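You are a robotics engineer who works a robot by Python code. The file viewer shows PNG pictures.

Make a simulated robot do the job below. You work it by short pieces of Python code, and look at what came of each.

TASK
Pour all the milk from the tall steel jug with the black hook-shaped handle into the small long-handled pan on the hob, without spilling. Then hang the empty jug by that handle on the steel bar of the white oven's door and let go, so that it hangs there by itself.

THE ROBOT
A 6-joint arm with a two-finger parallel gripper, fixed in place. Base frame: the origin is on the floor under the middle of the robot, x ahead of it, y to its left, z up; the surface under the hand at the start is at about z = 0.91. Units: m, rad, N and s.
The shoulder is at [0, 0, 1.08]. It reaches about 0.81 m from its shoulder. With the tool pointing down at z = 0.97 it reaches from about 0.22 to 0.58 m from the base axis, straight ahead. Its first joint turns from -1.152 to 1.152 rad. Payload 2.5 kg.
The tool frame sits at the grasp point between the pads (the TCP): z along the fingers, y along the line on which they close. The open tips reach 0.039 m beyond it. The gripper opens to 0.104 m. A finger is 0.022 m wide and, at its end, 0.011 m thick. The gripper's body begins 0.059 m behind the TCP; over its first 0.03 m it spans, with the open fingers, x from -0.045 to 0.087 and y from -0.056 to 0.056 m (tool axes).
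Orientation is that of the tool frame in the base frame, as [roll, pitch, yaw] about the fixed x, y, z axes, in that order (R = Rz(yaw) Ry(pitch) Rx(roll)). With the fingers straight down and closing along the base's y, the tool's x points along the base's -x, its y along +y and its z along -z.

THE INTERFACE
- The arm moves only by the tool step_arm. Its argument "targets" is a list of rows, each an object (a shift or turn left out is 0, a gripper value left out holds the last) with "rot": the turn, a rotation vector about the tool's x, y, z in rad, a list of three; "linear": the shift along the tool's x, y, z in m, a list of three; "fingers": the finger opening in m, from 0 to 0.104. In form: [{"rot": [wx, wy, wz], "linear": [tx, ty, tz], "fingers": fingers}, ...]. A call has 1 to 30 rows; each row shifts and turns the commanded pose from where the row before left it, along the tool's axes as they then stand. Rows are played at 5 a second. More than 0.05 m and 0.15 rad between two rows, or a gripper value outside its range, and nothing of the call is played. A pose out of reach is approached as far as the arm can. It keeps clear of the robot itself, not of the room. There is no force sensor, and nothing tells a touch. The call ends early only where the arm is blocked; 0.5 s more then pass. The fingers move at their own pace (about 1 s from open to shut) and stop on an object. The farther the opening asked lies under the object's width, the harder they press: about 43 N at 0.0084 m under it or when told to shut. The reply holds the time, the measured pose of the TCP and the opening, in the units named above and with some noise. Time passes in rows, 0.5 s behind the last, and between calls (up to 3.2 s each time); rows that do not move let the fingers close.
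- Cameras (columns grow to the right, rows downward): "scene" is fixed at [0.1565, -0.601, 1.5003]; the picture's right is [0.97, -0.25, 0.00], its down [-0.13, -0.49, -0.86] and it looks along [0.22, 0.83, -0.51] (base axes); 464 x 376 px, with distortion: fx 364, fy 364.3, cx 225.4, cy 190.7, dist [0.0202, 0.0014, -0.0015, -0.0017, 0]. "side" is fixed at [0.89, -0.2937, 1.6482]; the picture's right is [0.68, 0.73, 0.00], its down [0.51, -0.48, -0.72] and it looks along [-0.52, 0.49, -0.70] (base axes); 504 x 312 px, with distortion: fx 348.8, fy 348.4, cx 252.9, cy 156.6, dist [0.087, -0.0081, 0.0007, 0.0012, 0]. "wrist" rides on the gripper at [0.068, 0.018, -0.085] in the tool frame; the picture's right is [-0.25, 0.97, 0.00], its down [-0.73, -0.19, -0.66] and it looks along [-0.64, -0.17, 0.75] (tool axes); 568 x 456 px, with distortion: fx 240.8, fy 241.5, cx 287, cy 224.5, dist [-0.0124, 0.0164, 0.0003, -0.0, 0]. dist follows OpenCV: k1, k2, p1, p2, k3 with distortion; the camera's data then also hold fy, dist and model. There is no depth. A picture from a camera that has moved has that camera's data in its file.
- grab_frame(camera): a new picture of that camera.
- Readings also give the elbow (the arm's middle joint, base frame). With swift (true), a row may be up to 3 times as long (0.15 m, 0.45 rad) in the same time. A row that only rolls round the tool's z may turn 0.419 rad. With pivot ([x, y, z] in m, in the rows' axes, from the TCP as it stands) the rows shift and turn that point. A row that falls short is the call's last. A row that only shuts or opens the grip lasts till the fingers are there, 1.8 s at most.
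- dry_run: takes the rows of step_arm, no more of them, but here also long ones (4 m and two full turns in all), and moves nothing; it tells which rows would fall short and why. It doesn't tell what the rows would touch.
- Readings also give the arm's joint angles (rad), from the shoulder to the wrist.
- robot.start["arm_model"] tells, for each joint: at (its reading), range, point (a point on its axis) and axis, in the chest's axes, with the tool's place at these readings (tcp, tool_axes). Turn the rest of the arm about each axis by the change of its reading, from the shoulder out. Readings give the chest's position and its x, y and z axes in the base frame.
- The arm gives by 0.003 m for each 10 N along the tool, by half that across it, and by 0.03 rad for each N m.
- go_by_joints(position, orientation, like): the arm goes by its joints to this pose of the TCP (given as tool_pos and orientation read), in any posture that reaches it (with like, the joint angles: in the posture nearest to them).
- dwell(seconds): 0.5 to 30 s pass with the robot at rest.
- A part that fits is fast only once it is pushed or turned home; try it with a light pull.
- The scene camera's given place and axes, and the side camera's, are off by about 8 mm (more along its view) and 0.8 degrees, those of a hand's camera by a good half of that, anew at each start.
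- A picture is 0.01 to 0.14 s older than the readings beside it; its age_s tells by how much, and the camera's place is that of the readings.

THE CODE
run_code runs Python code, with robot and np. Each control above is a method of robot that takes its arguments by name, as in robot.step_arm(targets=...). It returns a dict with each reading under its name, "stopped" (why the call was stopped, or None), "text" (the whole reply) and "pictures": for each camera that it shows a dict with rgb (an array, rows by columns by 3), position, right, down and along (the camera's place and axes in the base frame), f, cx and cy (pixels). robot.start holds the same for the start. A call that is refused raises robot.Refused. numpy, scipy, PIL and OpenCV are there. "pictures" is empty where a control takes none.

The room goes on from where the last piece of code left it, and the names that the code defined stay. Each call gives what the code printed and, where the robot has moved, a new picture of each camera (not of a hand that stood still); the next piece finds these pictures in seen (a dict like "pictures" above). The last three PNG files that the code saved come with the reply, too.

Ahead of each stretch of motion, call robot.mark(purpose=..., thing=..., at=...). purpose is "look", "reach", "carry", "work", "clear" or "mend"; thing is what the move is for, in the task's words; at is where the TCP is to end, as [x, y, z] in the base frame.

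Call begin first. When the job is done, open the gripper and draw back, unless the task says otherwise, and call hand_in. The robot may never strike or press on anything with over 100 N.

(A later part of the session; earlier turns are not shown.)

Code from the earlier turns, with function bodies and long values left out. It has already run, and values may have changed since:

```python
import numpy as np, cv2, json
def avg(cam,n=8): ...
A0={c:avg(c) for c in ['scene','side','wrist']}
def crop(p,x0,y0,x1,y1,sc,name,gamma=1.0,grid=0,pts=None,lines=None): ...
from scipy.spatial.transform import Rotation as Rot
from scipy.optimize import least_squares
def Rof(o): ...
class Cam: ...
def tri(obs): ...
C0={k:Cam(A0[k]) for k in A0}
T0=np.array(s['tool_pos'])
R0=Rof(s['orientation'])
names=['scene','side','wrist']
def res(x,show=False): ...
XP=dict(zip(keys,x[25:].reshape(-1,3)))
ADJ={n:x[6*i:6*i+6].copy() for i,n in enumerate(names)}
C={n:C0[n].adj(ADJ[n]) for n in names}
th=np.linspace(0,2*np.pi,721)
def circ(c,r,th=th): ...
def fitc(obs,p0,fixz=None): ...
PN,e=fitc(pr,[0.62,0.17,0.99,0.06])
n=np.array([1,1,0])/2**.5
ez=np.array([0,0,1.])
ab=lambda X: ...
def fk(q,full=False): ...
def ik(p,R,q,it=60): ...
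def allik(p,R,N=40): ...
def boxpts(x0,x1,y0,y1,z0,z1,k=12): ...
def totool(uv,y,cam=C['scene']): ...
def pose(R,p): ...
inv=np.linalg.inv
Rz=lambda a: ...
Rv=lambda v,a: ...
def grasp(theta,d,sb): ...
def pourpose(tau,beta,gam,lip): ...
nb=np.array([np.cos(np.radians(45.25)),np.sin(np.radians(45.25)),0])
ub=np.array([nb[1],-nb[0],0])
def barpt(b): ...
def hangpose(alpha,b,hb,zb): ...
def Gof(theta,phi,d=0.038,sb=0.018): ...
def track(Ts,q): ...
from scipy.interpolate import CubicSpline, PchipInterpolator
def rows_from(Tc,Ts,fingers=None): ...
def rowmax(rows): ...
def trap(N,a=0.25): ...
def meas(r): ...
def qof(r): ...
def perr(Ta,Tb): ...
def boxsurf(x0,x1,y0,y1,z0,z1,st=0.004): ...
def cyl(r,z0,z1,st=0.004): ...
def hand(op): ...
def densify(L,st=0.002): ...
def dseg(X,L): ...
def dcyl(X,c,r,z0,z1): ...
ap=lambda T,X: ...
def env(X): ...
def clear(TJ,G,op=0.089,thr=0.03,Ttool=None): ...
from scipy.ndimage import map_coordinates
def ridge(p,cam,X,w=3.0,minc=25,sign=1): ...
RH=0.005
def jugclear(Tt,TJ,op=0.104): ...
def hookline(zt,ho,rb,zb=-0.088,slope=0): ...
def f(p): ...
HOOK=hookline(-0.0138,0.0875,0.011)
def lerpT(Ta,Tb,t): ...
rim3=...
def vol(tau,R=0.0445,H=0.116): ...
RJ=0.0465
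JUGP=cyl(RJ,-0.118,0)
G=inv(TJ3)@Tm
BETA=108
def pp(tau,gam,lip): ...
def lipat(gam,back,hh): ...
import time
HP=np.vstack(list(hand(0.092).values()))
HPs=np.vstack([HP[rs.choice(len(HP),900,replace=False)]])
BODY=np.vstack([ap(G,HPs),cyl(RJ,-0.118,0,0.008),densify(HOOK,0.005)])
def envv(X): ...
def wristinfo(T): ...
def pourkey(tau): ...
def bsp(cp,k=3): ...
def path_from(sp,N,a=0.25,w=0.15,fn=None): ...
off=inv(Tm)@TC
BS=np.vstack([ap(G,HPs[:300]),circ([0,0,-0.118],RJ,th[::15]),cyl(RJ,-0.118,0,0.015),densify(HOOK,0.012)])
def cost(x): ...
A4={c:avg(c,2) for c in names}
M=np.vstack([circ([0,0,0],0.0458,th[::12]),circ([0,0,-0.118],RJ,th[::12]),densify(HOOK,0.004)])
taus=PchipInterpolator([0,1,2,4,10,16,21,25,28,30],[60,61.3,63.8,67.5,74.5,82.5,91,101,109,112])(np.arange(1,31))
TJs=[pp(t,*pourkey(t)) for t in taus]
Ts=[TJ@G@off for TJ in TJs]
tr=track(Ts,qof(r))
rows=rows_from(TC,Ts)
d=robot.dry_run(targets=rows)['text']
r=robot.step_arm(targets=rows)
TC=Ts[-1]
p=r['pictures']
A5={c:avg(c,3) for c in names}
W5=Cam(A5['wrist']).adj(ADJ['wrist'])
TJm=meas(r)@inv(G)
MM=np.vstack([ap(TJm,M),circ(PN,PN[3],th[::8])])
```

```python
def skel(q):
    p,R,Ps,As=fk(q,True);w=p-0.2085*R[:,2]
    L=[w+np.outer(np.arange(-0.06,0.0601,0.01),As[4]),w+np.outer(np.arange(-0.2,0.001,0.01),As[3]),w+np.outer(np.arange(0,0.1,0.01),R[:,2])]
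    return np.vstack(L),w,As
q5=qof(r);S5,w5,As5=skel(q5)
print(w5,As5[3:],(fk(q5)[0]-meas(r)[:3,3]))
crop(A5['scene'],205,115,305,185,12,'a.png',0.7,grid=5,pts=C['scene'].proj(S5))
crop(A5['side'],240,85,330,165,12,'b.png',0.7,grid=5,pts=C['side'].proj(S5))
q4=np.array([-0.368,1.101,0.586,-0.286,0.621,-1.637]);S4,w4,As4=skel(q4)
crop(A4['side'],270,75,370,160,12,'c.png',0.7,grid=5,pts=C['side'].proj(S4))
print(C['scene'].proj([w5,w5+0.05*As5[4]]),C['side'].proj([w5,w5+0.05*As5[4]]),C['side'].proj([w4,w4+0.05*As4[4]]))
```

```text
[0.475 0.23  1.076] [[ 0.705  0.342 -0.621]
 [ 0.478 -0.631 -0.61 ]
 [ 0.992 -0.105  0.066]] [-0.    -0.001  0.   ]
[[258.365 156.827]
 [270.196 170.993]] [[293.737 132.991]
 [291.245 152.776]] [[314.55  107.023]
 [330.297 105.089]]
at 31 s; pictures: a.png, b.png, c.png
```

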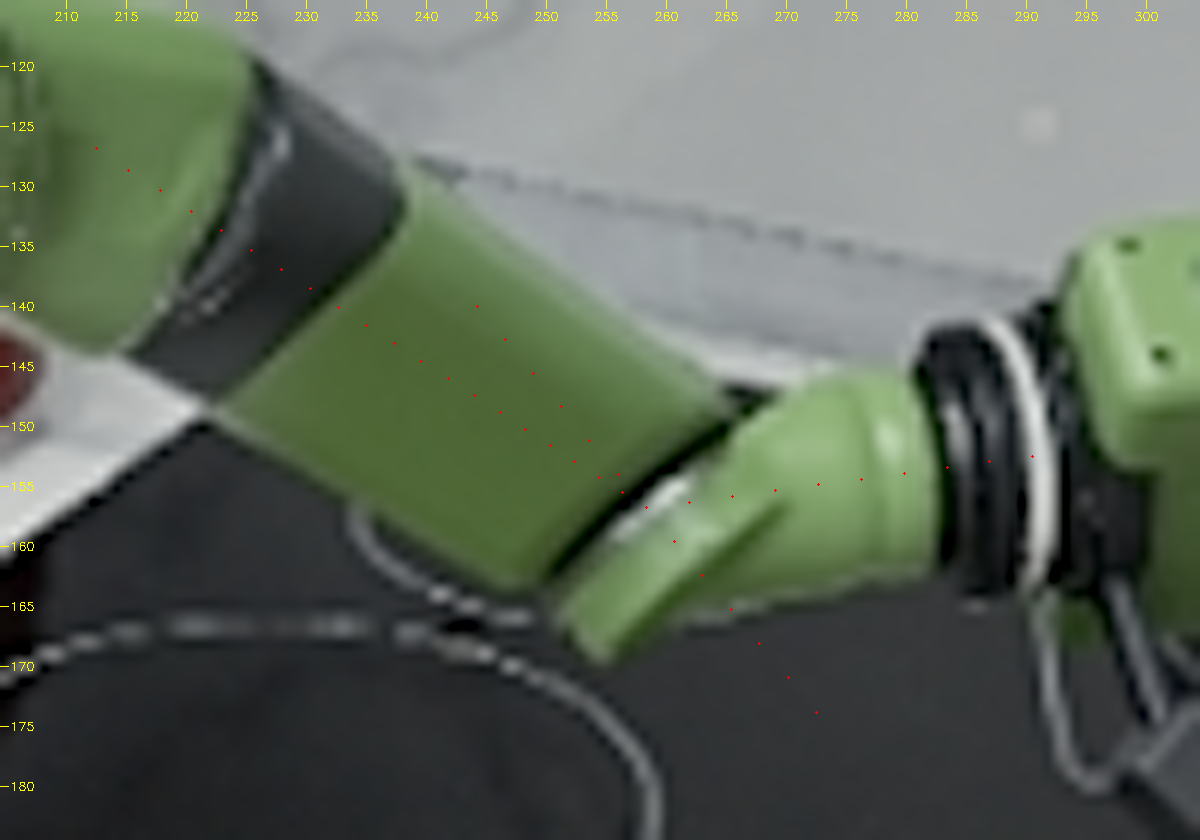

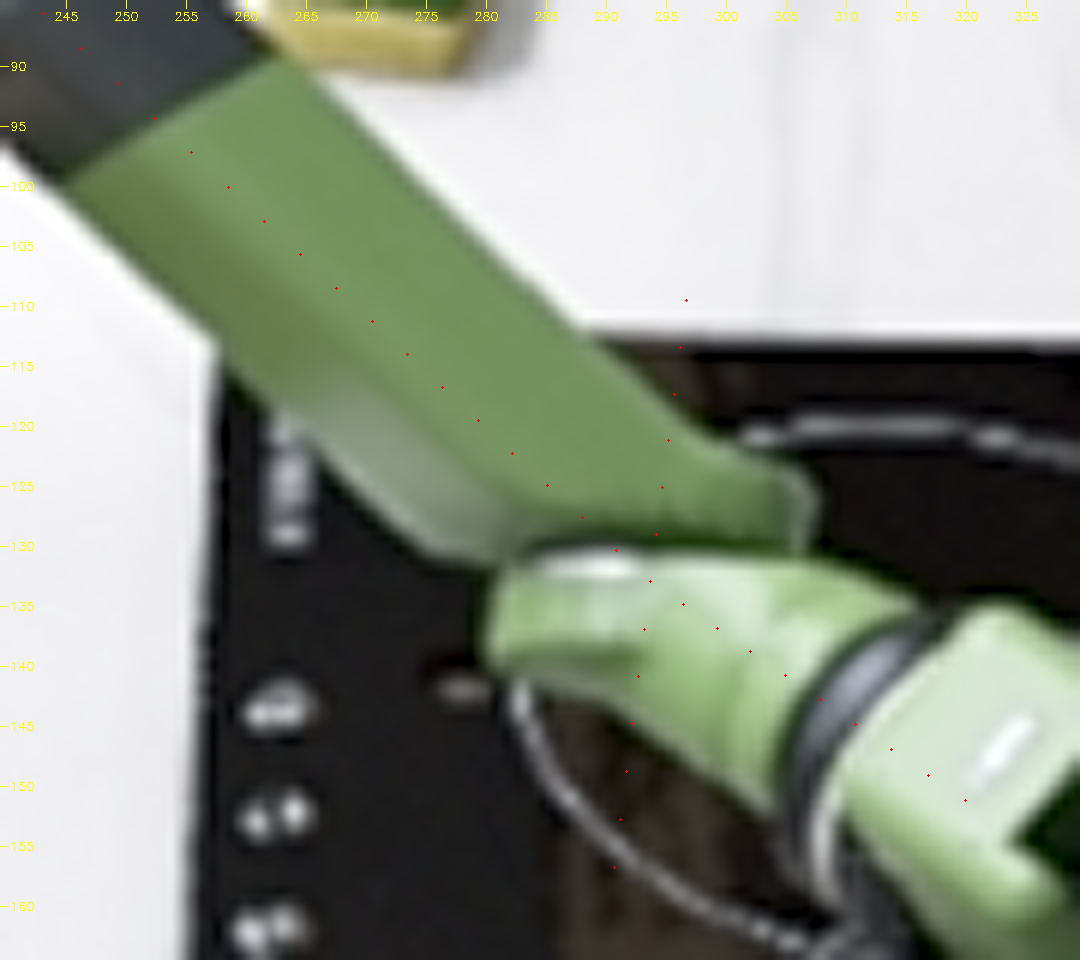

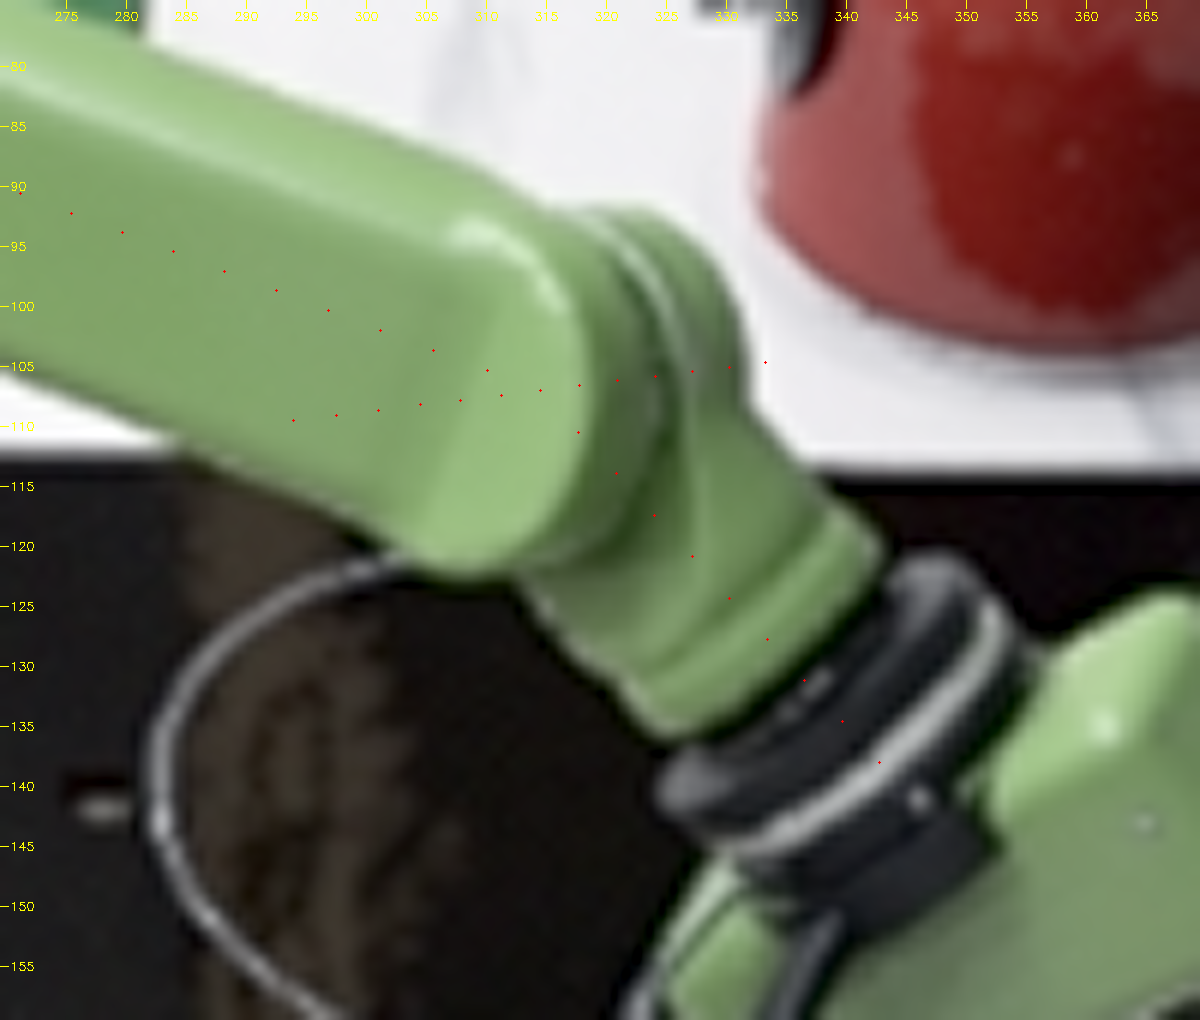

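```python
# bar silhouette edges by gradient in the start pictures
def edges(p,cam,b,w=9):
    X=barpt(b);uv=cam.proj([X,X+0.01*ub]);t=uv[1]-uv[0];t/=np.linalg.norm(t);m=np.array([-t[1],t[0]]);o=np.arange(-w,w+.01,0.5)
    acc=0
    for k in np.arange(-3,3.1,1):
        Pp=uv[0]+k*t+o[:,None]*m;acc=acc+np.array([map_coordinates(p['rgb'][:,:,c],[Pp[:,1],Pp[:,0]],order=1) for c in range(3)])
    d=X-cam.pos;side=np.cross(d,ub);side/=np.linalg.norm(side);scale=(cam.proj([X+0.001*side])[0]-uv[0])@m
    return o/scale,acc/7,side
import matplotlib;matplotlib.use('Agg');import matplotlib.pyplot as plt
fig,axs=plt.subplots(3,3,figsize=(15,11))
for i,(nm,bs) in enumerate([('wrist',(0.0,0.1,0.2)),('scene',(0.05,0.2,0.33)),('side',(0.08,0.2,0.29))]):
    for j,b in enumerate(bs):
        o,a,sd_=edges(A0[nm],C[nm],b)
        for c,col in zip(a,'rgb'): axs[i,j].plot(o,c,col)
        axs[i,j].set_title('%s b=%.2f side a,z=%.2f,%.2f'%(nm,b,sd_@n,sd_[2]));axs[i,j].grid();axs[i,j].set_xticks(range(-24,25,4))
plt.tight_layout();plt.savefig('a.png',dpi=90)
crop(A5['side'],335,130,425,215,13,'b.png',0.7,grid=5)
crop(A5['scene'],295,110,375,175,14,'c.png',0.7,grid=5)
```

```text
Traceback (most recent call last):
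  File "code36", line 10, in <module>
    import matplotlib;matplotlib.use('Agg');import matplotlib.pyplot as plt
    ^^^^^^^^^^^^^^^^^
ModuleNotFoundError: No module named 'matplotlib'
at 31 s; pictures: none, as the robot has not moved
```

```python
for i,(nm,bs) in enumerate([('wrist',(0.0,0.1,0.2)),('scene',(0.05,0.2,0.33)),('side',(0.08,0.2,0.29))]):
    for j,b in enumerate(bs):
        o,a,sd_=edges(A0[nm],C[nm],b)
        if o[0]>o[-1]: o=o[::-1];a=a[:,::-1]
        xs=np.arange(-16,16.1,2)
        print(nm,b,'(a,z)=',round(sd_@n,2),round(sd_[2],2));print('  L',np.interp(xs,o,a.mean(0)).round().astype(int));print('  r-b',np.interp(xs,o,a[0]-a[2]).round().astype(int))
print(xs)
crop(A5['side'],335,130,425,215,13,'b.png',0.7,grid=5)
crop(A5['scene'],295,110,375,175,14,'c.png',0.7,grid=5)
```

```text
wrist 0.0 (a,z)= -1.0 0.06
  L [160 161 159 120  85  86  95 109 157 230 240 214 133  78 121 154 153]
  r-b [  7   6   3  -3  -8 -12 -15 -17 -19 -15 -14 -18 -14  -7  -1   3   4]
wrist 0.1 (a,z)= -1.0 0.06
  L [146 147 142 114  88  90  98 116 166 229 238 206 156 118 129 144 145]
  r-b [ 13  12   8   1  -6 -11 -14 -16 -18 -15 -14 -16 -11  -3   5  10  13]
wrist 0.2 (a,z)= -1.0 0.06
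  L [149 151 143 115  86  84  90 103 137 189 196 151 115 110 130 149 150]
  r-b [ 14  13   8   2  -4  -9 -11 -14 -16 -18 -17 -13  -6   1   7  11  13]
scene 0.05 (a,z)= -0.79 -0.61
  L [173 175 169 146 125 131 170 223 226 179 131 112 111 101  69  44  42]
  r-b [ 0  0  0 -1 -1 -1 -1  0  2  4  7 10 11 10  7  3  1]
scene 0.2 (a,z)= -0.79 -0.61
  L [176 177 173 150 133 144 190 238 243 223 153 100  94  84  59  44  44]
  r-b [-1 -1 -2 -2 -3 -2 -2  0  1  4  6  9 10  8  5  1 -1]
scene 0.33 (a,z)= -0.79 -0.61
  L [183 184 177 151 140 158 210 249 251 241 185 133 134 120  72  46  44]
  r-b [ 1  0 -1 -2 -4 -4 -2  0  0  2  6  9 10  8  4  1 -1]
side 0.08 (a,z)= -0.99 0.15
  L [179 177 163 127  95  83  88 108 145 196 218 194 156 142 159 175 181]
  r-b [19 17 14 10  6  2 -1 -3 -3 -3 -1  2  6 10 14 17 19]
side 0.2 (a,z)= -0.99 0.15
  L [178 178 161 129 106 105 116 140 184 232 238 201 158 148 166 182 185]
  r-b [25 22 17 11  6  1 -2 -3 -3 -2 -1  1  4 10 15 20 23]
side 0.29 (a,z)= -0.99 0.15
  L [145 150 136 111 100 103 115 145 196 241 248 228 180 139 124 122 123]
  r-b [  6   6   4   1  -2  -4  -5  -5  -4  -1  -1  -2  -4  -6  -9 -11 -13]
[-16. -14. -12. -10.  -8.  -6.  -4.  -2.   0.   2.   4.   6.   8.  10.  12.  14.  16.]
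at 31 s; pictures: b.png, c.png
```

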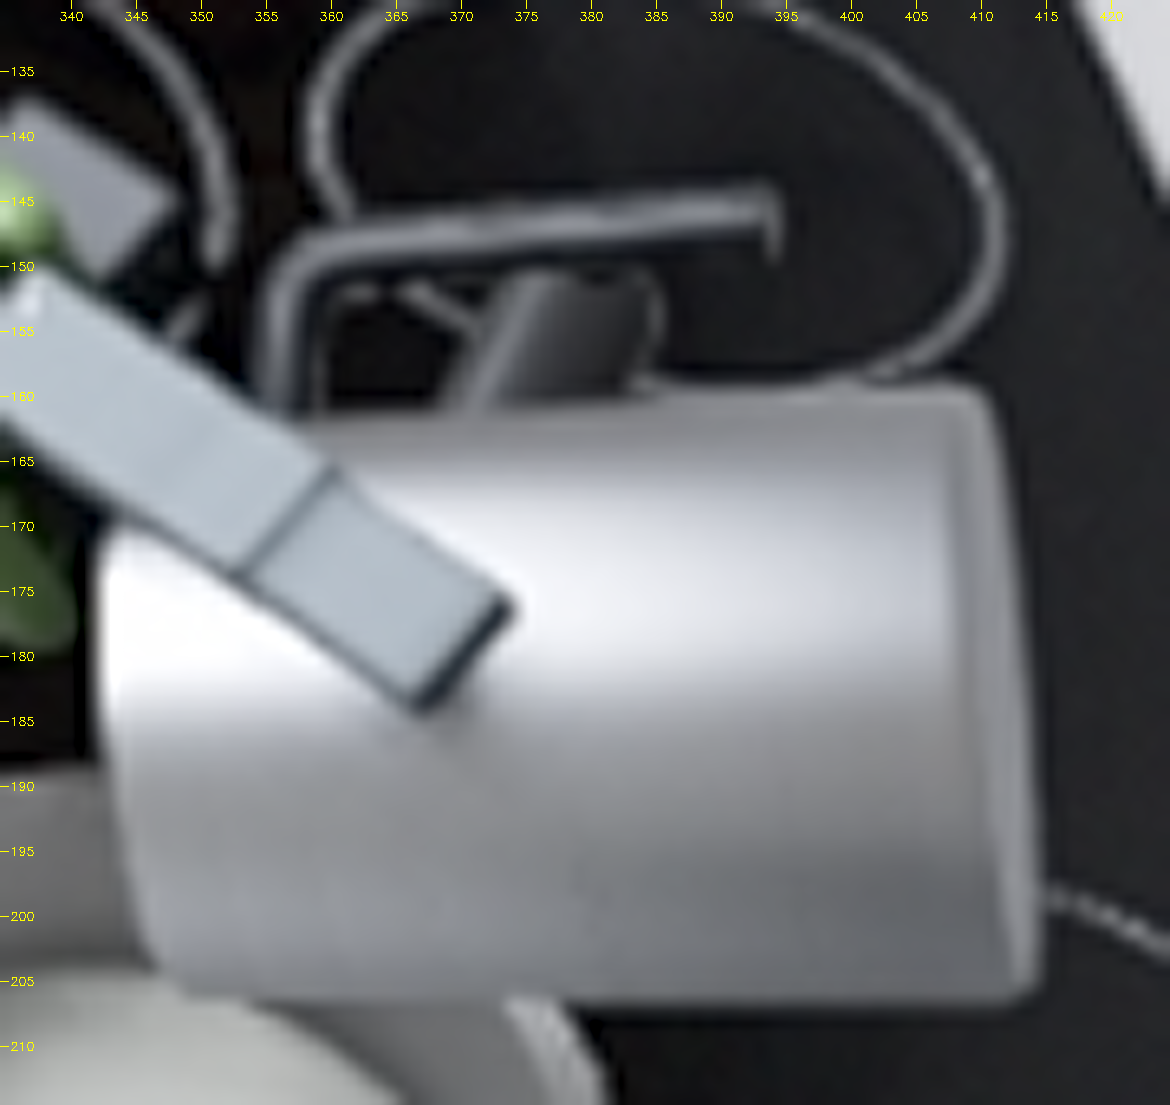

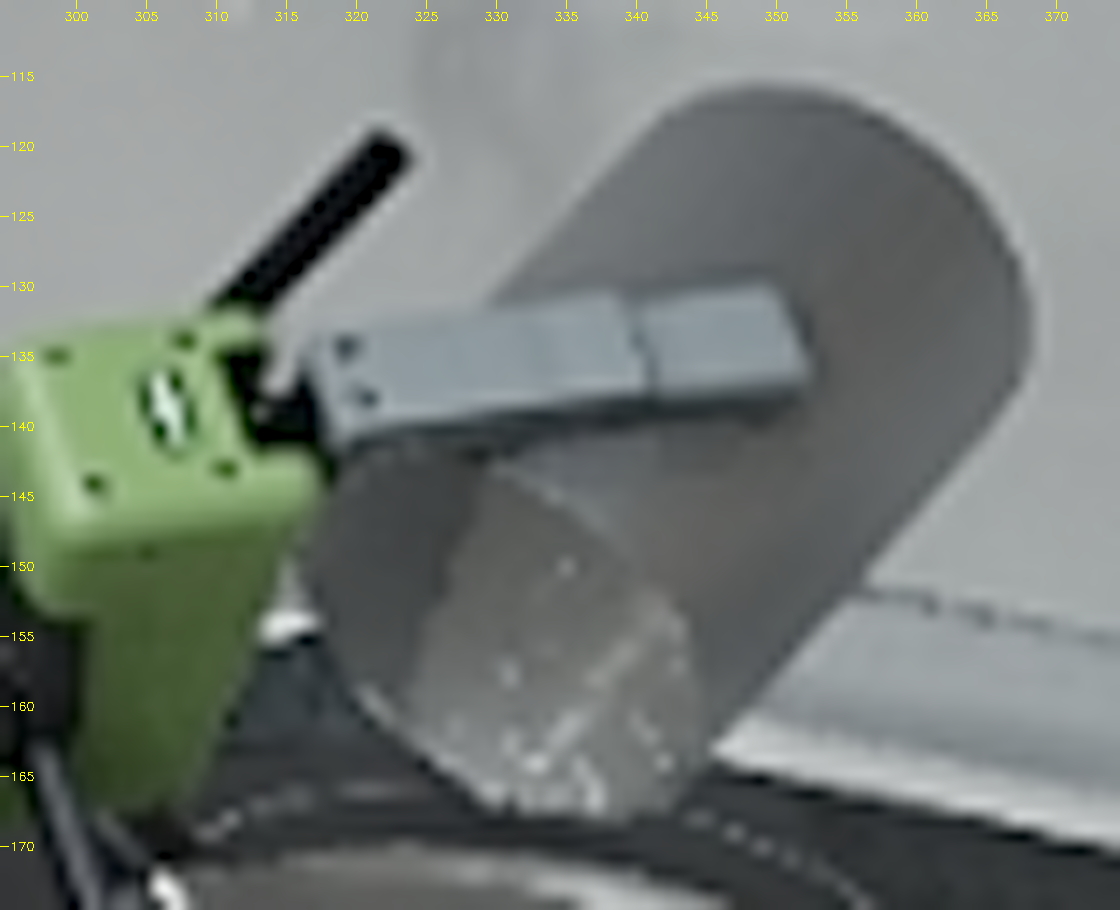

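```python
RB=0.0105;ADOOR=0.3265
XP['barL']=XP['barL']-0.0005*nb;XP['barR']=XP['barR']-0.0005*nb
BH=0.20
doorp=barpt(BH)+0.0485*nb
print(ab(doorp),ap(inv(G),np.zeros((1,3))),inv(G)[:3,:3])
HKP=densify(HOOK,0.003)
def hangclear(TJ,Tt=None,op=0.092):
    Tt=TJ@G if Tt is None else Tt
    def wall(X):
        da=-(X-doorp)@nb;dz=X[:,2]-0.914
        return np.where((dz<0)&(da<0),np.maximum(dz,da),np.hypot(np.maximum(dz,0),np.maximum(da,0)))
    bar=lambda X:dseg(X,[XP['barL'],XP['barR']])-RB
    H=ap(Tt,HPs);w=(Tt[:3,3]-0.2085*Tt[:3,2])[None]
    o=dict(hand_bar=bar(H).min(),hand_wall=min(wall(H).min(),wall(w)[0]-0.042)-0.0)
    if TJ is not None:
        K=ap(TJ,HKP);Jg=ap(TJ,JUGP[::3])
        o.update(hook_bar=bar(K).min()-RH,hook_door=wall(K).min()-RH,jug_bar=bar(Jg).min(),jug_door=wall(Jg).min())
    return {k:round(v*1000,1) for k,v in o.items()}
for al in (28,30,32,34): print('rest',al,hangclear(hangpose(al,BH,0.072,-0.0293)))
for zb,al,hb in [(-0.135,22,0.0645),(-0.11,22,0.0645),(-0.09,23,0.0645),(-0.07,24,0.0645),(-0.055,25,0.065),(-0.045,25,0.066),(-0.038,26,0.068),(-0.033,27,0.0695),(-0.031,28,0.0705)]:
    TJ=hangpose(al,BH,hb,zb);T=TJ@G
    print(zb,al,hb,hangclear(TJ),ik(T[:3,3],T[:3,:3],[0,1.0,2.1,-0.5,0.3,-0.4])[0],T[:3,3])
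```

```text
[[0.326 0.2   0.725]] [[ 0.022  0.002 -0.013]] [[-0.773  0.066  0.631]
 [ 0.086  0.996  0.001]
 [-0.629  0.056 -0.776]]
rest 28 {'hand_bar': np.float64(19.2), 'hand_wall': np.float64(24.8), 'hook_bar': np.float64(0.0), 'hook_door': np.float64(2.3), 'jug_bar': np.float64(15.1), 'jug_door': np.float64(29.4)}
rest 30 {'hand_bar': np.float64(19.2), 'hand_wall': np.float64(31.0), 'hook_bar': np.float64(0.0), 'hook_door': np.float64(0.7), 'jug_bar': np.float64(15.1), 'jug_door': np.float64(26.2)}
rest 32 {'hand_bar': np.float64(19.2), 'hand_wall': np.float64(37.2), 'hook_bar': np.float64(0.0), 'hook_door': np.float64(-0.8), 'jug_bar': np.float64(15.1), 'jug_door': np.float64(23.1)}
rest 34 {'hand_bar': np.float64(19.2), 'hand_wall': np.float64(43.4), 'hook_bar': np.float64(0.0), 'hook_door': np.float64(-2.2), 'jug_bar': np.float64(15.1), 'jug_door': np.float64(20.0)}
-0.135 22 0.0645 {'hand_bar': np.float64(89.3), 'hand_wall': np.float64(66.3), 'hook_bar': np.float64(36.8), 'hook_door': np.float64(39.8), 'jug_bar': np.float64(14.3), 'jug_door': np.float64(71.6)} [-0.069  0.872  2.164 -0.519  0.459 -0.368] [ 0.274 -0.013  0.807]
-0.11 22 0.0645 {'hand_bar': np.float64(72.4), 'hand_wall': np.float64(55.2), 'hook_bar': np.float64(16.3), 'hook_door': np.float64(30.4), 'jug_bar': np.float64(7.5), 'jug_door': np.float64(62.2)} [-0.087  0.95   2.112 -0.523  0.431 -0.329] [ 0.281 -0.006  0.784]
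-0.09 23 0.0645 {'hand_bar': np.float64(61.2), 'hand_wall': np.float64(42.2), 'hook_bar': np.float64(7.6), 'hook_door': np.float64(23.1), 'jug_bar': np.float64(7.5), 'jug_door': np.float64(54.1)} [-0.094  1.011  2.079 -0.522  0.383 -0.297] [ 0.285 -0.001  0.764]
-0.07 24 0.0645 {'hand_bar': np.float64(46.8), 'hand_wall': np.float64(29.1), 'hook_bar': np.float64(7.5), 'hook_door': np.float64(15.2), 'jug_bar': np.float64(7.5), 'jug_door': np.float64(45.4)} [-0.101  1.071  2.039 -0.516  0.342 -0.273] [0.291 0.004 0.744]
-0.055 25 0.065 {'hand_bar': np.float64(38.5), 'hand_wall': np.float64(22.2), 'hook_bar': np.float64(7.0), 'hook_door': np.float64(9.2), 'jug_bar': np.float64(8.0), 'jug_door': np.float64(38.6)} [-0.105  1.116  2.01  -0.51   0.307 -0.257] [0.295 0.008 0.729]
-0.045 25 0.066 {'hand_bar': np.float64(32.8), 'hand_wall': np.float64(17.1), 'hook_bar': np.float64(6.0), 'hook_door': np.float64(5.8), 'jug_bar': np.float64(9.1), 'jug_door': np.float64(35.3)} [-0.111  1.146  1.983 -0.509  0.303 -0.25 ] [0.297 0.01  0.72 ]
-0.038 26 0.068 {'hand_bar': np.float64(28.8), 'hand_wall': np.float64(18.7), 'hook_bar': np.float64(4.0), 'hook_door': np.float64(4.1), 'jug_bar': np.float64(11.0), 'jug_door': np.float64(32.8)} [-0.107  1.168  1.976 -0.513  0.268 -0.232] [0.298 0.011 0.711]
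-0.033 27 0.0695 {'hand_bar': np.float64(23.6), 'hand_wall': np.float64(21.1), 'hook_bar': np.float64(2.5), 'hook_door': np.float64(2.5), 'jug_bar': np.float64(12.6), 'jug_door': np.float64(30.4)} [-0.103  1.184  1.973 -0.516  0.235 -0.216] [0.299 0.012 0.705]
-0.031 28 0.0705 {'hand_bar': np.float64(21.4), 'hand_wall': np.float64(24.2), 'hook_bar': np.float64(1.5), 'hook_door': np.float64(1.7), 'jug_bar': np.float64(13.5), 'jug_door': np.float64(28.8)} [-0.097  1.191  1.977 -0.521  0.203 -0.201] [0.299 0.012 0.702]
at 31 s; pictures: none, as the robot has not moved
```

```python
BH=0.21;doorp=barpt(BH)+0.0485*nb
def jp(v):
    tau,g,yaw=v[:3];pd=np.array([np.cos(np.radians(g)),np.sin(np.radians(g)),0])
    return pose(Rv(np.cross(ez,pd),tau)@Rz(yaw),np.array(v[3:]))
off=np.eye(4)
TJc=TC@inv(G)
gS=pourkey(112)[0]
Ro=jp([112,gS,gS-BETA,0,0,0])[:3,:3]
dR=Rot.from_matrix(Ro.T@TJc[:3,:3]).as_rotvec();print(np.degrees(dR),TJc[:3,3])
TJe=hangpose(22,BH,0.0645,-0.128);TJe2=hangpose(22,BH,0.060,-0.22)
print(TJe[:3,3],TJe2[:3,3],perr(jp([22,225.25,45.25,*TJe[:3,3]]),TJe))
cp0=np.array([[112,gS,gS-BETA,*TJc[:3,3]],[92,213,100,0.675,0.20,1.095],[66,216,90,0.62,0.165,1.13],[42,220,70,0.43,0.04,1.14],[26,224,50,0.26,-0.03,1.04],[22,225.25,45.25,*TJe2[:3,3]],[22,225.25,45.25,*TJe[:3,3]]])
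sc=np.array([300,300,300,1,1,1.])
def wallv(X):
    da=-(X-doorp)@nb;dz=X[:,2]-0.919
    return np.where((dz<0)&(da<0),np.maximum(dz,da),np.hypot(np.maximum(dz,0),np.maximum(da,0)))
def evalp(v):
    TJ=jp(v);X=ap(TJ,BS);T=TJ@G;w=(T[:3,3]-0.2085*T[:3,2])[None]
    e=envv(X);L,lf,up=wristinfo(T)
    ax_=TJ[:3,2];dn=-ez+ax_*ax_[2];dn/=np.linalg.norm(dn);lip=TJ[:3,3]+RJ*dn
    return e[0],e[1],min(wallv(X).min(),wallv(w)[0]-0.042),dcyl(X,np.zeros(3),0.1,0,1.13).min(),L,lf,up,np.linalg.norm(lip[:2]-PN[:2])
us=np.linspace(0,1,31)
def cost(x):
    cp=cp0.copy();cp[1:5]+=x.reshape(4,6)*sc;V=bsp(cp)(us);rr=[]
    for uu,v in zip(us,V):
        e0,e1,wl,col,L,lf,up,dl=evalp(v)
        need=np.interp(uu,[0,0.15],[0.02,0.035])
        rr+=[20*max(0,need-e0),20*max(0,need-e1),20*max(0,np.interp(uu,[0.85,1],[0.055,0.035])-wl),20*max(0,0.06-col),20*max(0,L-0.585),20*max(0,0.27-L),
             2*max(0,lf+np.interp(up,[-0.35,-0.1,0.2,0.6],[0.0,0.3,0.35,0.45])),0.05*max(0,v[0]-np.interp(dl,[0.03,0.06,0.15],[112,80,70]))]
    return np.r_[rr,np.diff(V/sc,2,axis=0).ravel()*8,np.diff(V/sc,1,axis=0).ravel()*0.7]
t0=time.time();so=least_squares(cost,np.zeros(24),x_scale=0.01,max_nfev=25);print(time.time()-t0,so.cost)
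cp=cp0.copy();cp[1:5]+=so.x.reshape(4,6)*sc;print(cp)
vals,TJs=path_from(bsp(cp),30,0.25,w=0.2,fn=jp)
Ts=[TJ@G for TJ in TJs]
tr=track(Ts,qof(r))
for v,q in zip(vals,tr): print(v,q[:6],np.array(evalp(v)))
rows=rows_from(TC,Ts);print(rowmax(rows))
```

```text
[-0.082 -0.126 -0.042] [0.667 0.193 1.075]
[ 0.269 -0.029  0.819] [ 0.248 -0.05   0.906] (array([0., 0., 0.]), array([0., 0., 0.]))
17.0089008808136 0.013894781478569542
[[112.    209.37  101.37    0.667   0.193   1.075]
 [ 97.009 211.122  95.09    0.661   0.187   1.091]
 [ 68.257 214.619  82.547   0.631   0.164   1.124]
 [ 43.489 219.574  64.934   0.441   0.04    1.129]
 [ 27.371 223.599  50.852   0.273  -0.058   1.049]
 [ 22.    225.25   45.25    0.248  -0.05    0.906]
 [ 22.    225.25   45.25    0.269  -0.029   0.819]]
[111.145 209.47  101.011   0.667   0.192   1.076] [-0.454  1.035  1.202 -2.659  1.026  1.266] [ 0.024  0.042  0.086  0.387  0.527 -0.528  0.492  0.002]
[108.623 209.766  99.951   0.665   0.191   1.078] [-0.449  1.004  1.219 -2.614  0.953  1.258] [ 0.031  0.044  0.092  0.386  0.524 -0.513  0.446  0.003]
[104.562 210.246  98.229   0.663   0.189   1.083] [-0.44   0.958  1.237 -2.525  0.835  1.228] [ 0.043  0.047  0.103  0.381  0.522 -0.487  0.363  0.009]
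[ 99.18  210.891  95.916   0.659   0.186   1.089] [-0.427  0.904  1.246 -2.362  0.681  1.139] [ 0.047  0.054  0.118  0.377  0.52  -0.452  0.234  0.018]
[ 92.803 211.673  93.113   0.653   0.181   1.096] [-0.412  0.85   1.237 -2.06   0.523  0.909] [ 0.049  0.061  0.12   0.375  0.522 -0.409  0.061  0.032]
[ 85.872 212.553  89.96    0.643   0.174   1.103] [-0.394  0.801  1.209 -1.547  0.434  0.433] [ 0.051  0.068  0.122  0.377  0.526 -0.363 -0.142  0.05 ]
[ 78.93  213.479  86.647   0.629   0.164   1.11 ] [-0.374  0.76   1.175 -1.021  0.484 -0.125] [ 0.052  0.067  0.122  0.382  0.531 -0.317 -0.344  0.072]
[ 72.534 214.389  83.395   0.611   0.152   1.115] [-0.353  0.723  1.153 -0.735  0.62  -0.483] [ 0.046  0.058  0.117  0.386  0.534 -0.277 -0.512  0.099]
[ 66.968 215.245  80.341   0.59    0.138   1.12 ] [-0.332  0.682  1.157 -0.609  0.76  -0.68 ] [ 0.041  0.063  0.112  0.386  0.533 -0.244 -0.635  0.128]
[ 62.133 216.047  77.482   0.567   0.123   1.122] [-0.311  0.638  1.187 -0.551  0.877 -0.799] [ 0.036  0.081  0.107  0.371  0.529 -0.215 -0.72   0.16 ]
[ 57.865 216.806  74.782   0.542   0.107   1.124] [-0.288  0.589  1.237 -0.521  0.972 -0.877] [ 0.037  0.105  0.102  0.348  0.522 -0.192 -0.779  0.192]
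[ 54.031 217.531  72.207   0.517   0.09    1.123] [-0.265  0.54   1.301 -0.504  1.046 -0.931] [ 0.062  0.13   0.097  0.325  0.512 -0.172 -0.82   0.224]
[ 50.53  218.23   69.729   0.491   0.074   1.122] [-0.24   0.489  1.374 -0.494  1.103 -0.971] [ 0.087  0.153  0.092  0.303  0.5   -0.157 -0.849  0.257]
[ 47.28  218.91   67.321   0.465   0.057   1.118] [-0.214  0.441  1.454 -0.487  1.146 -1.001] [ 0.106  0.177  0.085  0.28   0.486 -0.144 -0.869  0.29 ]
[ 44.212 219.578  64.963   0.438   0.041   1.113] [-0.186  0.395  1.538 -0.484  1.177 -1.023] [ 0.125  0.202  0.077  0.257  0.471 -0.136 -0.882  0.323]
[ 41.277 220.238  62.638   0.412   0.024   1.106] [-0.157  0.353  1.626 -0.482  1.196 -1.037] [ 0.149  0.23   0.068  0.233  0.454 -0.13  -0.89   0.356]
[ 38.461 220.892  60.34    0.385   0.009   1.097] [-0.126  0.317  1.716 -0.482  1.202 -1.043] [ 0.176  0.258  0.057  0.21   0.436 -0.129 -0.892  0.388]
[ 35.757 221.54   58.067   0.36   -0.006   1.084] [-0.095  0.29   1.808 -0.481  1.192 -1.039] [ 0.205  0.284  0.06   0.187  0.417 -0.13  -0.888  0.419]
[ 33.173 222.181  55.829   0.335  -0.02    1.068] [-0.064  0.274  1.901 -0.48   1.163 -1.023] [ 0.232  0.307  0.062  0.166  0.397 -0.135 -0.877  0.448]
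[ 30.731 222.807  53.65    0.312  -0.031   1.048] [-0.035  0.275  1.992 -0.477  1.112 -0.991] [ 0.253  0.329  0.058  0.148  0.376 -0.142 -0.856  0.474]
[ 28.481 223.404  51.581   0.293  -0.04    1.024] [-0.012  0.3    2.076 -0.473  1.039 -0.94 ] [ 0.274  0.349  0.056  0.133  0.356 -0.15  -0.821  0.497]
[ 26.497 223.948  49.705   0.277  -0.046   0.995] [ 0.003  0.351  2.147 -0.47   0.945 -0.868] [ 0.29   0.366  0.058  0.121  0.339 -0.158 -0.773  0.514]
[ 24.86  224.41   48.12    0.266  -0.048   0.963] [ 0.009  0.429  2.197 -0.47   0.838 -0.779] [ 0.301  0.381  0.056  0.113  0.326 -0.164 -0.711  0.524]
[ 23.633 224.764  46.906   0.26   -0.047   0.931] [ 0.005  0.526  2.221 -0.475  0.732 -0.682] [ 0.307  0.392  0.06   0.109  0.32  -0.166 -0.644  0.529]
[ 22.818 225.004  46.087   0.259  -0.044   0.9  ] [-0.005  0.627  2.221 -0.486  0.64  -0.591] [ 0.31   0.394  0.06   0.108  0.32  -0.166 -0.581  0.529]
[ 22.343 225.146  45.604   0.26   -0.04    0.872] [-0.018  0.72   2.203 -0.499  0.571 -0.513] [ 0.305  0.382  0.056  0.109  0.325 -0.163 -0.53   0.526]
[ 22.111 225.216  45.365   0.263  -0.036   0.85 ] [-0.031  0.797  2.176 -0.51   0.523 -0.455] [ 0.295  0.372  0.051  0.112  0.331 -0.161 -0.495  0.521]
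[ 22.022 225.243  45.273   0.266  -0.032   0.833] [-0.042  0.853  2.15  -0.518  0.493 -0.417] [ 0.288  0.365  0.047  0.114  0.338 -0.158 -0.472  0.517]
[ 22.001 225.25   45.251   0.268  -0.029   0.823] [-0.049  0.887  2.131 -0.522  0.477 -0.396] [ 0.284  0.361  0.043  0.116  0.342 -0.156 -0.46   0.514]
[ 22.    225.25   45.25    0.269  -0.029   0.819] [-0.051  0.898  2.124 -0.523  0.472 -0.39 ] [ 0.283  0.359  0.042  0.117  0.344 -0.156 -0.456  0.513]
(np.float64(0.034228217055791155), np.float64(0.1417435024647935))
at 31 s; pictures: none, as the robot has not moved
```

```python
uu=np.linspace(0,1,200);sp=bsp(cp);TT=[jp(v)@G for v in sp(uu)];QQ=track(TT,qof(r))[:,:6]
ds=[np.sqrt(np.sum((A_[:3,3]-B_[:3,3])**2)+(0.2*np.linalg.norm(Rot.from_matrix(A_[:3,:3].T@B_[:3,:3]).as_rotvec()))**2+(0.13*np.abs(qa-qb).max())**2) for A_,B_,qa,qb in zip(TT[:-1],TT[1:],QQ[:-1],QQ[1:])]
S=np.r_[0,np.cumsum(ds)]
t=(np.arange(30)+0.5)/30;v=np.sin(np.minimum(1,np.minimum(t/0.1,(1-t)/0.22))*np.pi/2);prof=np.cumsum(v)/v.sum()
vals=sp(np.interp(prof*S[-1],S,uu));Ts=[jp(v)@G for v in vals]
tr=track(Ts,qof(r));print(np.abs(np.diff(tr[:,:6],axis=0)).max(0))
rows=rows_from(TC,Ts);print(rowmax(rows));d=robot.dry_run(targets=rows)['text'];print(d)
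assert 'every row' in d and rowmax(rows)[0]<0.05 and rowmax(rows)[1]<0.15
robot.mark(purpose='work',thing='let the last milk drip into the small pan',at=[float(v) for v in TC[:3,3]])
robot.dwell(seconds=1.5)
crop(avg('wrist',2),120,20,480,350,2.5,'a.png',0.6)
robot.mark(purpose='carry',thing="the empty jug, to the oven door's steel bar",at=[float(v) for v in (hangpose(28,BH,0.0705,-0.031)@G)[:3,3]])
r=robot.step_arm(targets=rows);print(r['text'],r['stopped']);TC=Ts[-1];print(perr(meas(r),TC))
```

```text
[0.033 0.108 0.099 0.282 0.187 0.282]
(np.float64(0.03622170832435501), np.float64(0.1325983399769219))
every row is in reach
time_s: 39.2
tool_pos: [0.2839, -0.0189, 0.8015]
orientation: [3.112, -0.294, -2.418]
opening: 0.0911
joint angles: [-0.049, 0.894, 0.0, 2.129, -0.532, 0.461, -0.38]
elbow: [0.2739, 0.0129, 1.2648]
joints allow a turn about the tool's z of: [3.316, -2.618]
chest position: [-0.0, -0.0006, 1.0798]
chest axes: [[1.0, 0.0, 0.0], [0.0, 1.0, 0.0], [0.0, 0.0, 1.0]] None
(array([ 0.93 , -0.9  ,  1.242]), array([ 0.006, -0.463,  0.279]))
at 40 s; pictures: scene, wrist, side, a.png
```

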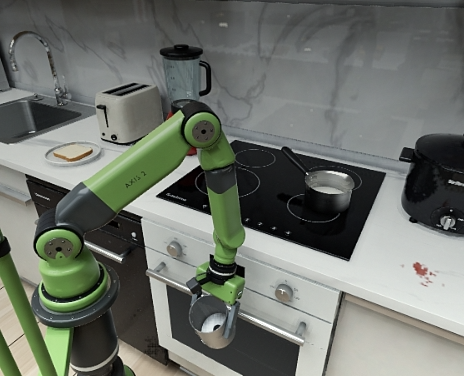

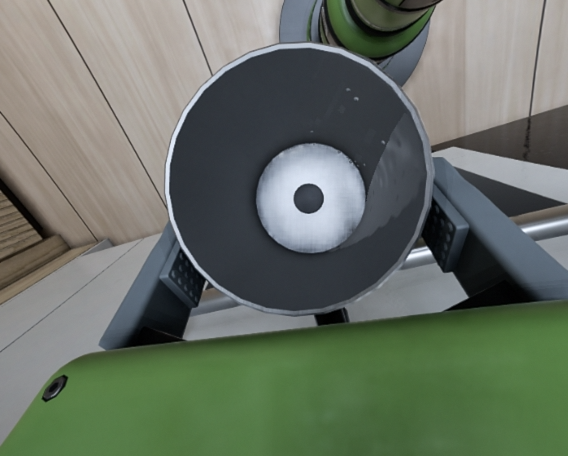

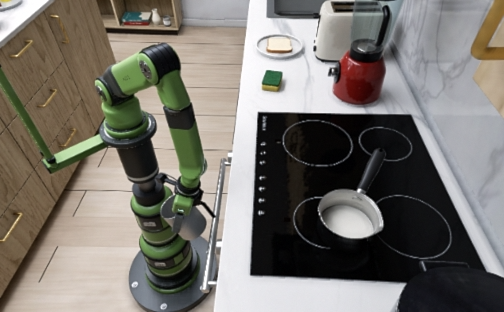

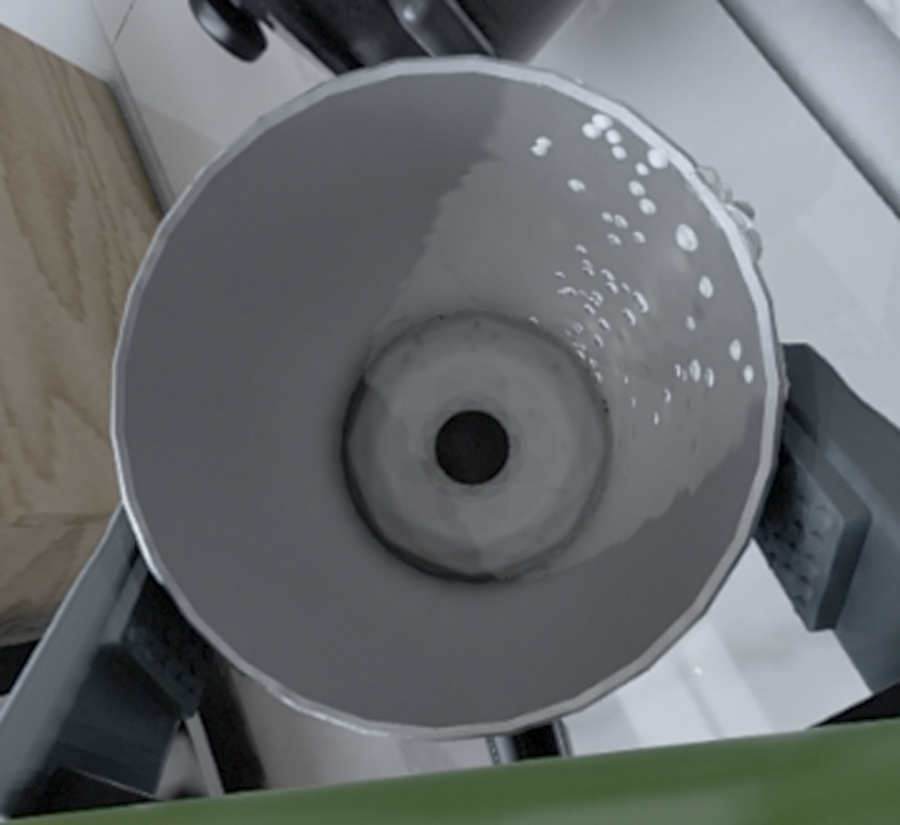

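```python
A6={c:avg(c,5) for c in names};W6=Cam(A6['wrist']).adj(ADJ['wrist'])
# tool pose that belongs to this picture
camT=inv(pose(R0,T0))@pose(C0['wrist'].R,C0['wrist'].pos);print(camT)
c6=Cam(A6['wrist']);T6=pose(c6.R,c6.pos)@inv(camT);print(perr(T6,meas(r)))
TJm=T6@inv(G)
def barsil(cam,bs=np.arange(-0.07,0.42,0.01)):
    o=[]
    for b in bs:
        X=barpt(b);sd_=np.cross(X-cam.pos,ub);sd_/=np.linalg.norm(sd_);o+=[X+RB*sd_,X-RB*sd_]
    return np.array(o)
crop(A6['wrist'],150,170,568,350,3.5,'a.png',0.8,grid=10,pts=W6.proj(np.vstack([ap(TJm,M),barsil(W6)])))
crop(A6['side'],155,160,240,255,12,'b.png',0.8,grid=5,pts=C['side'].proj(np.vstack([ap(TJm,M),barsil(C['side'])])))
crop(A6['scene'],170,240,280,360,9,'c.png',0.8,grid=5,pts=C['scene'].proj(np.vstack([ap(TJm,M),barsil(C['scene'])])))
```

```text
[[-0.253 -0.729 -0.636  0.069]
 [ 0.967 -0.19  -0.167  0.017]
 [ 0.001 -0.658  0.753 -0.084]
 [ 0.     0.     0.     1.   ]]
(array([-1.087,  1.418,  0.284]), array([ 0.087,  0.115, -0.015]))
at 41 s; pictures: a.png, b.png, c.png
```

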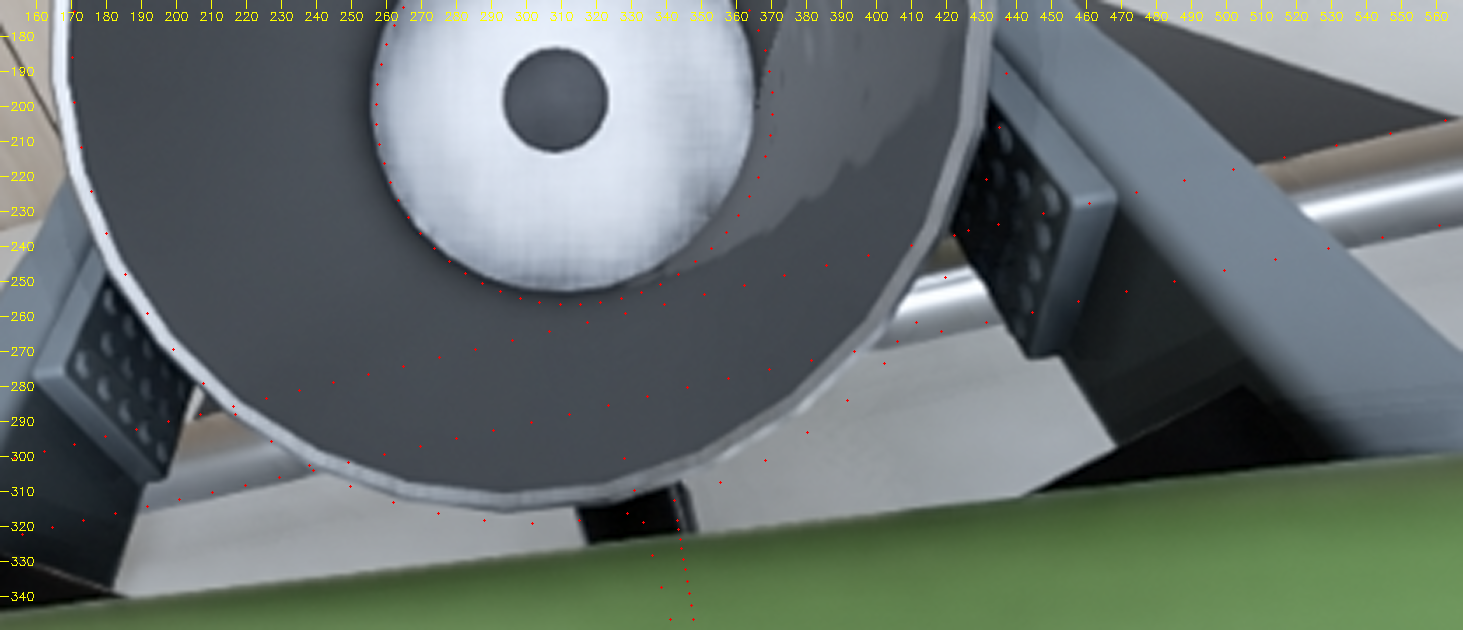

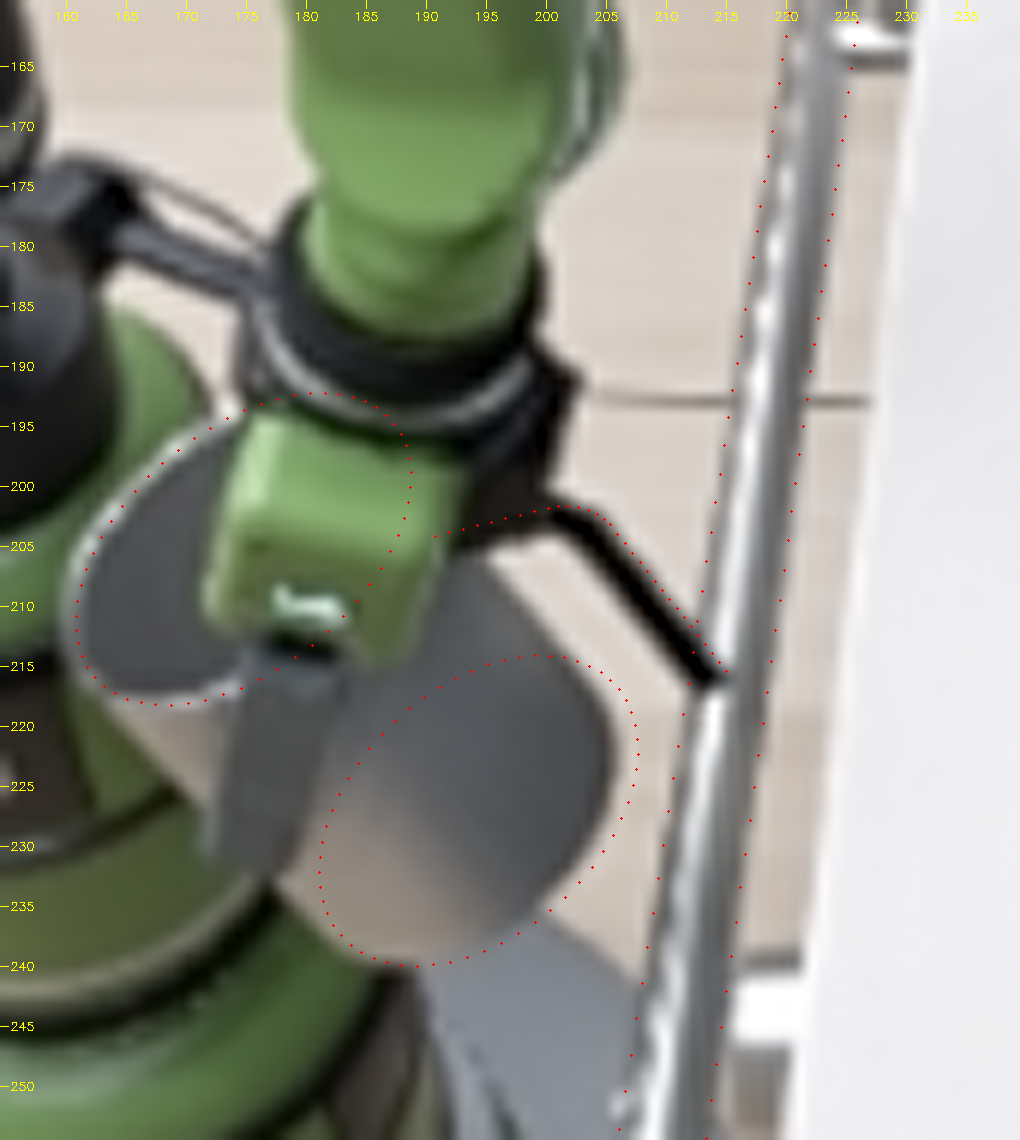

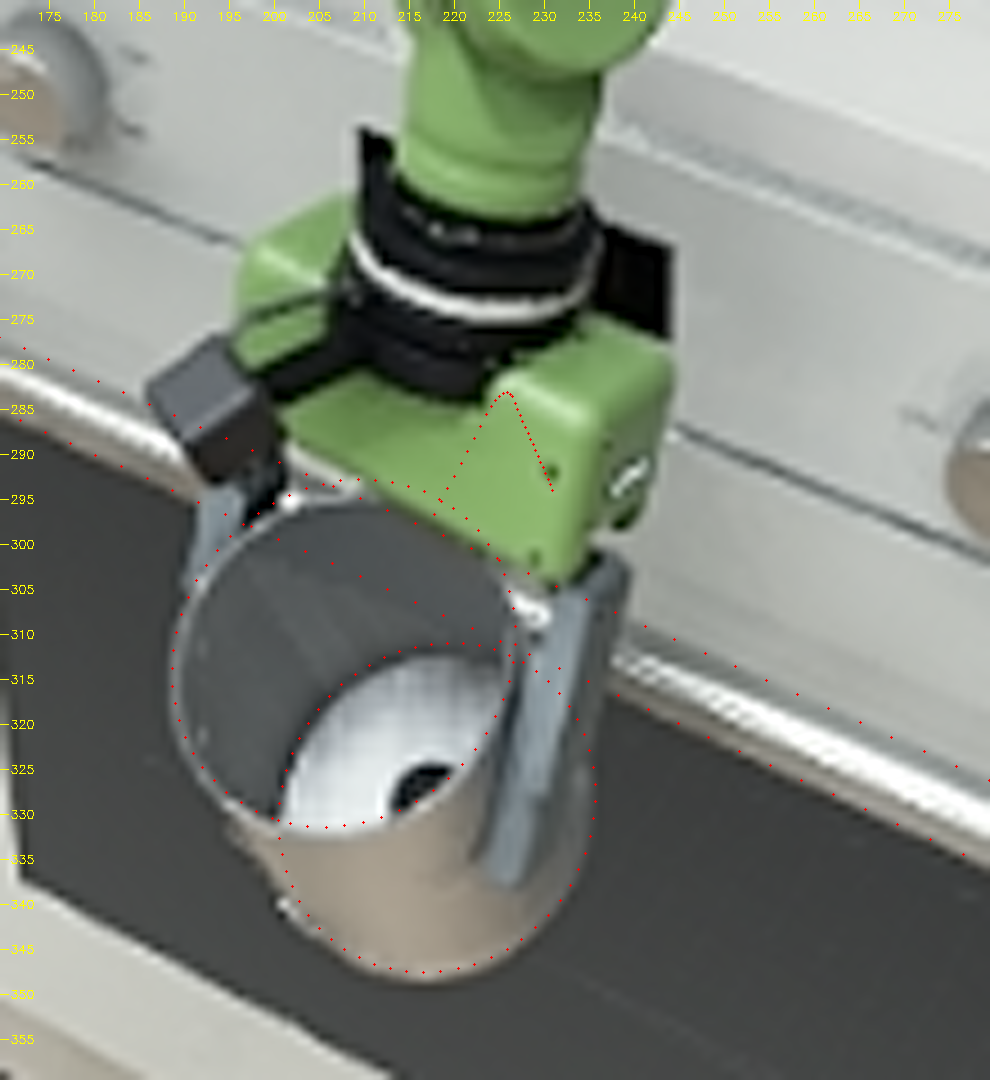

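```python
crop(A6['wrist'],150,30,450,330,4,'a.png',0.8,grid=10,pts=np.array(rim3))
crop(A6['side'],155,185,225,245,16,'b.png',0.8,grid=5)
crop(A6['scene'],180,285,245,355,15,'c.png',0.8,grid=5)
```

```text
at 41 s; pictures: a.png, b.png, c.png
```

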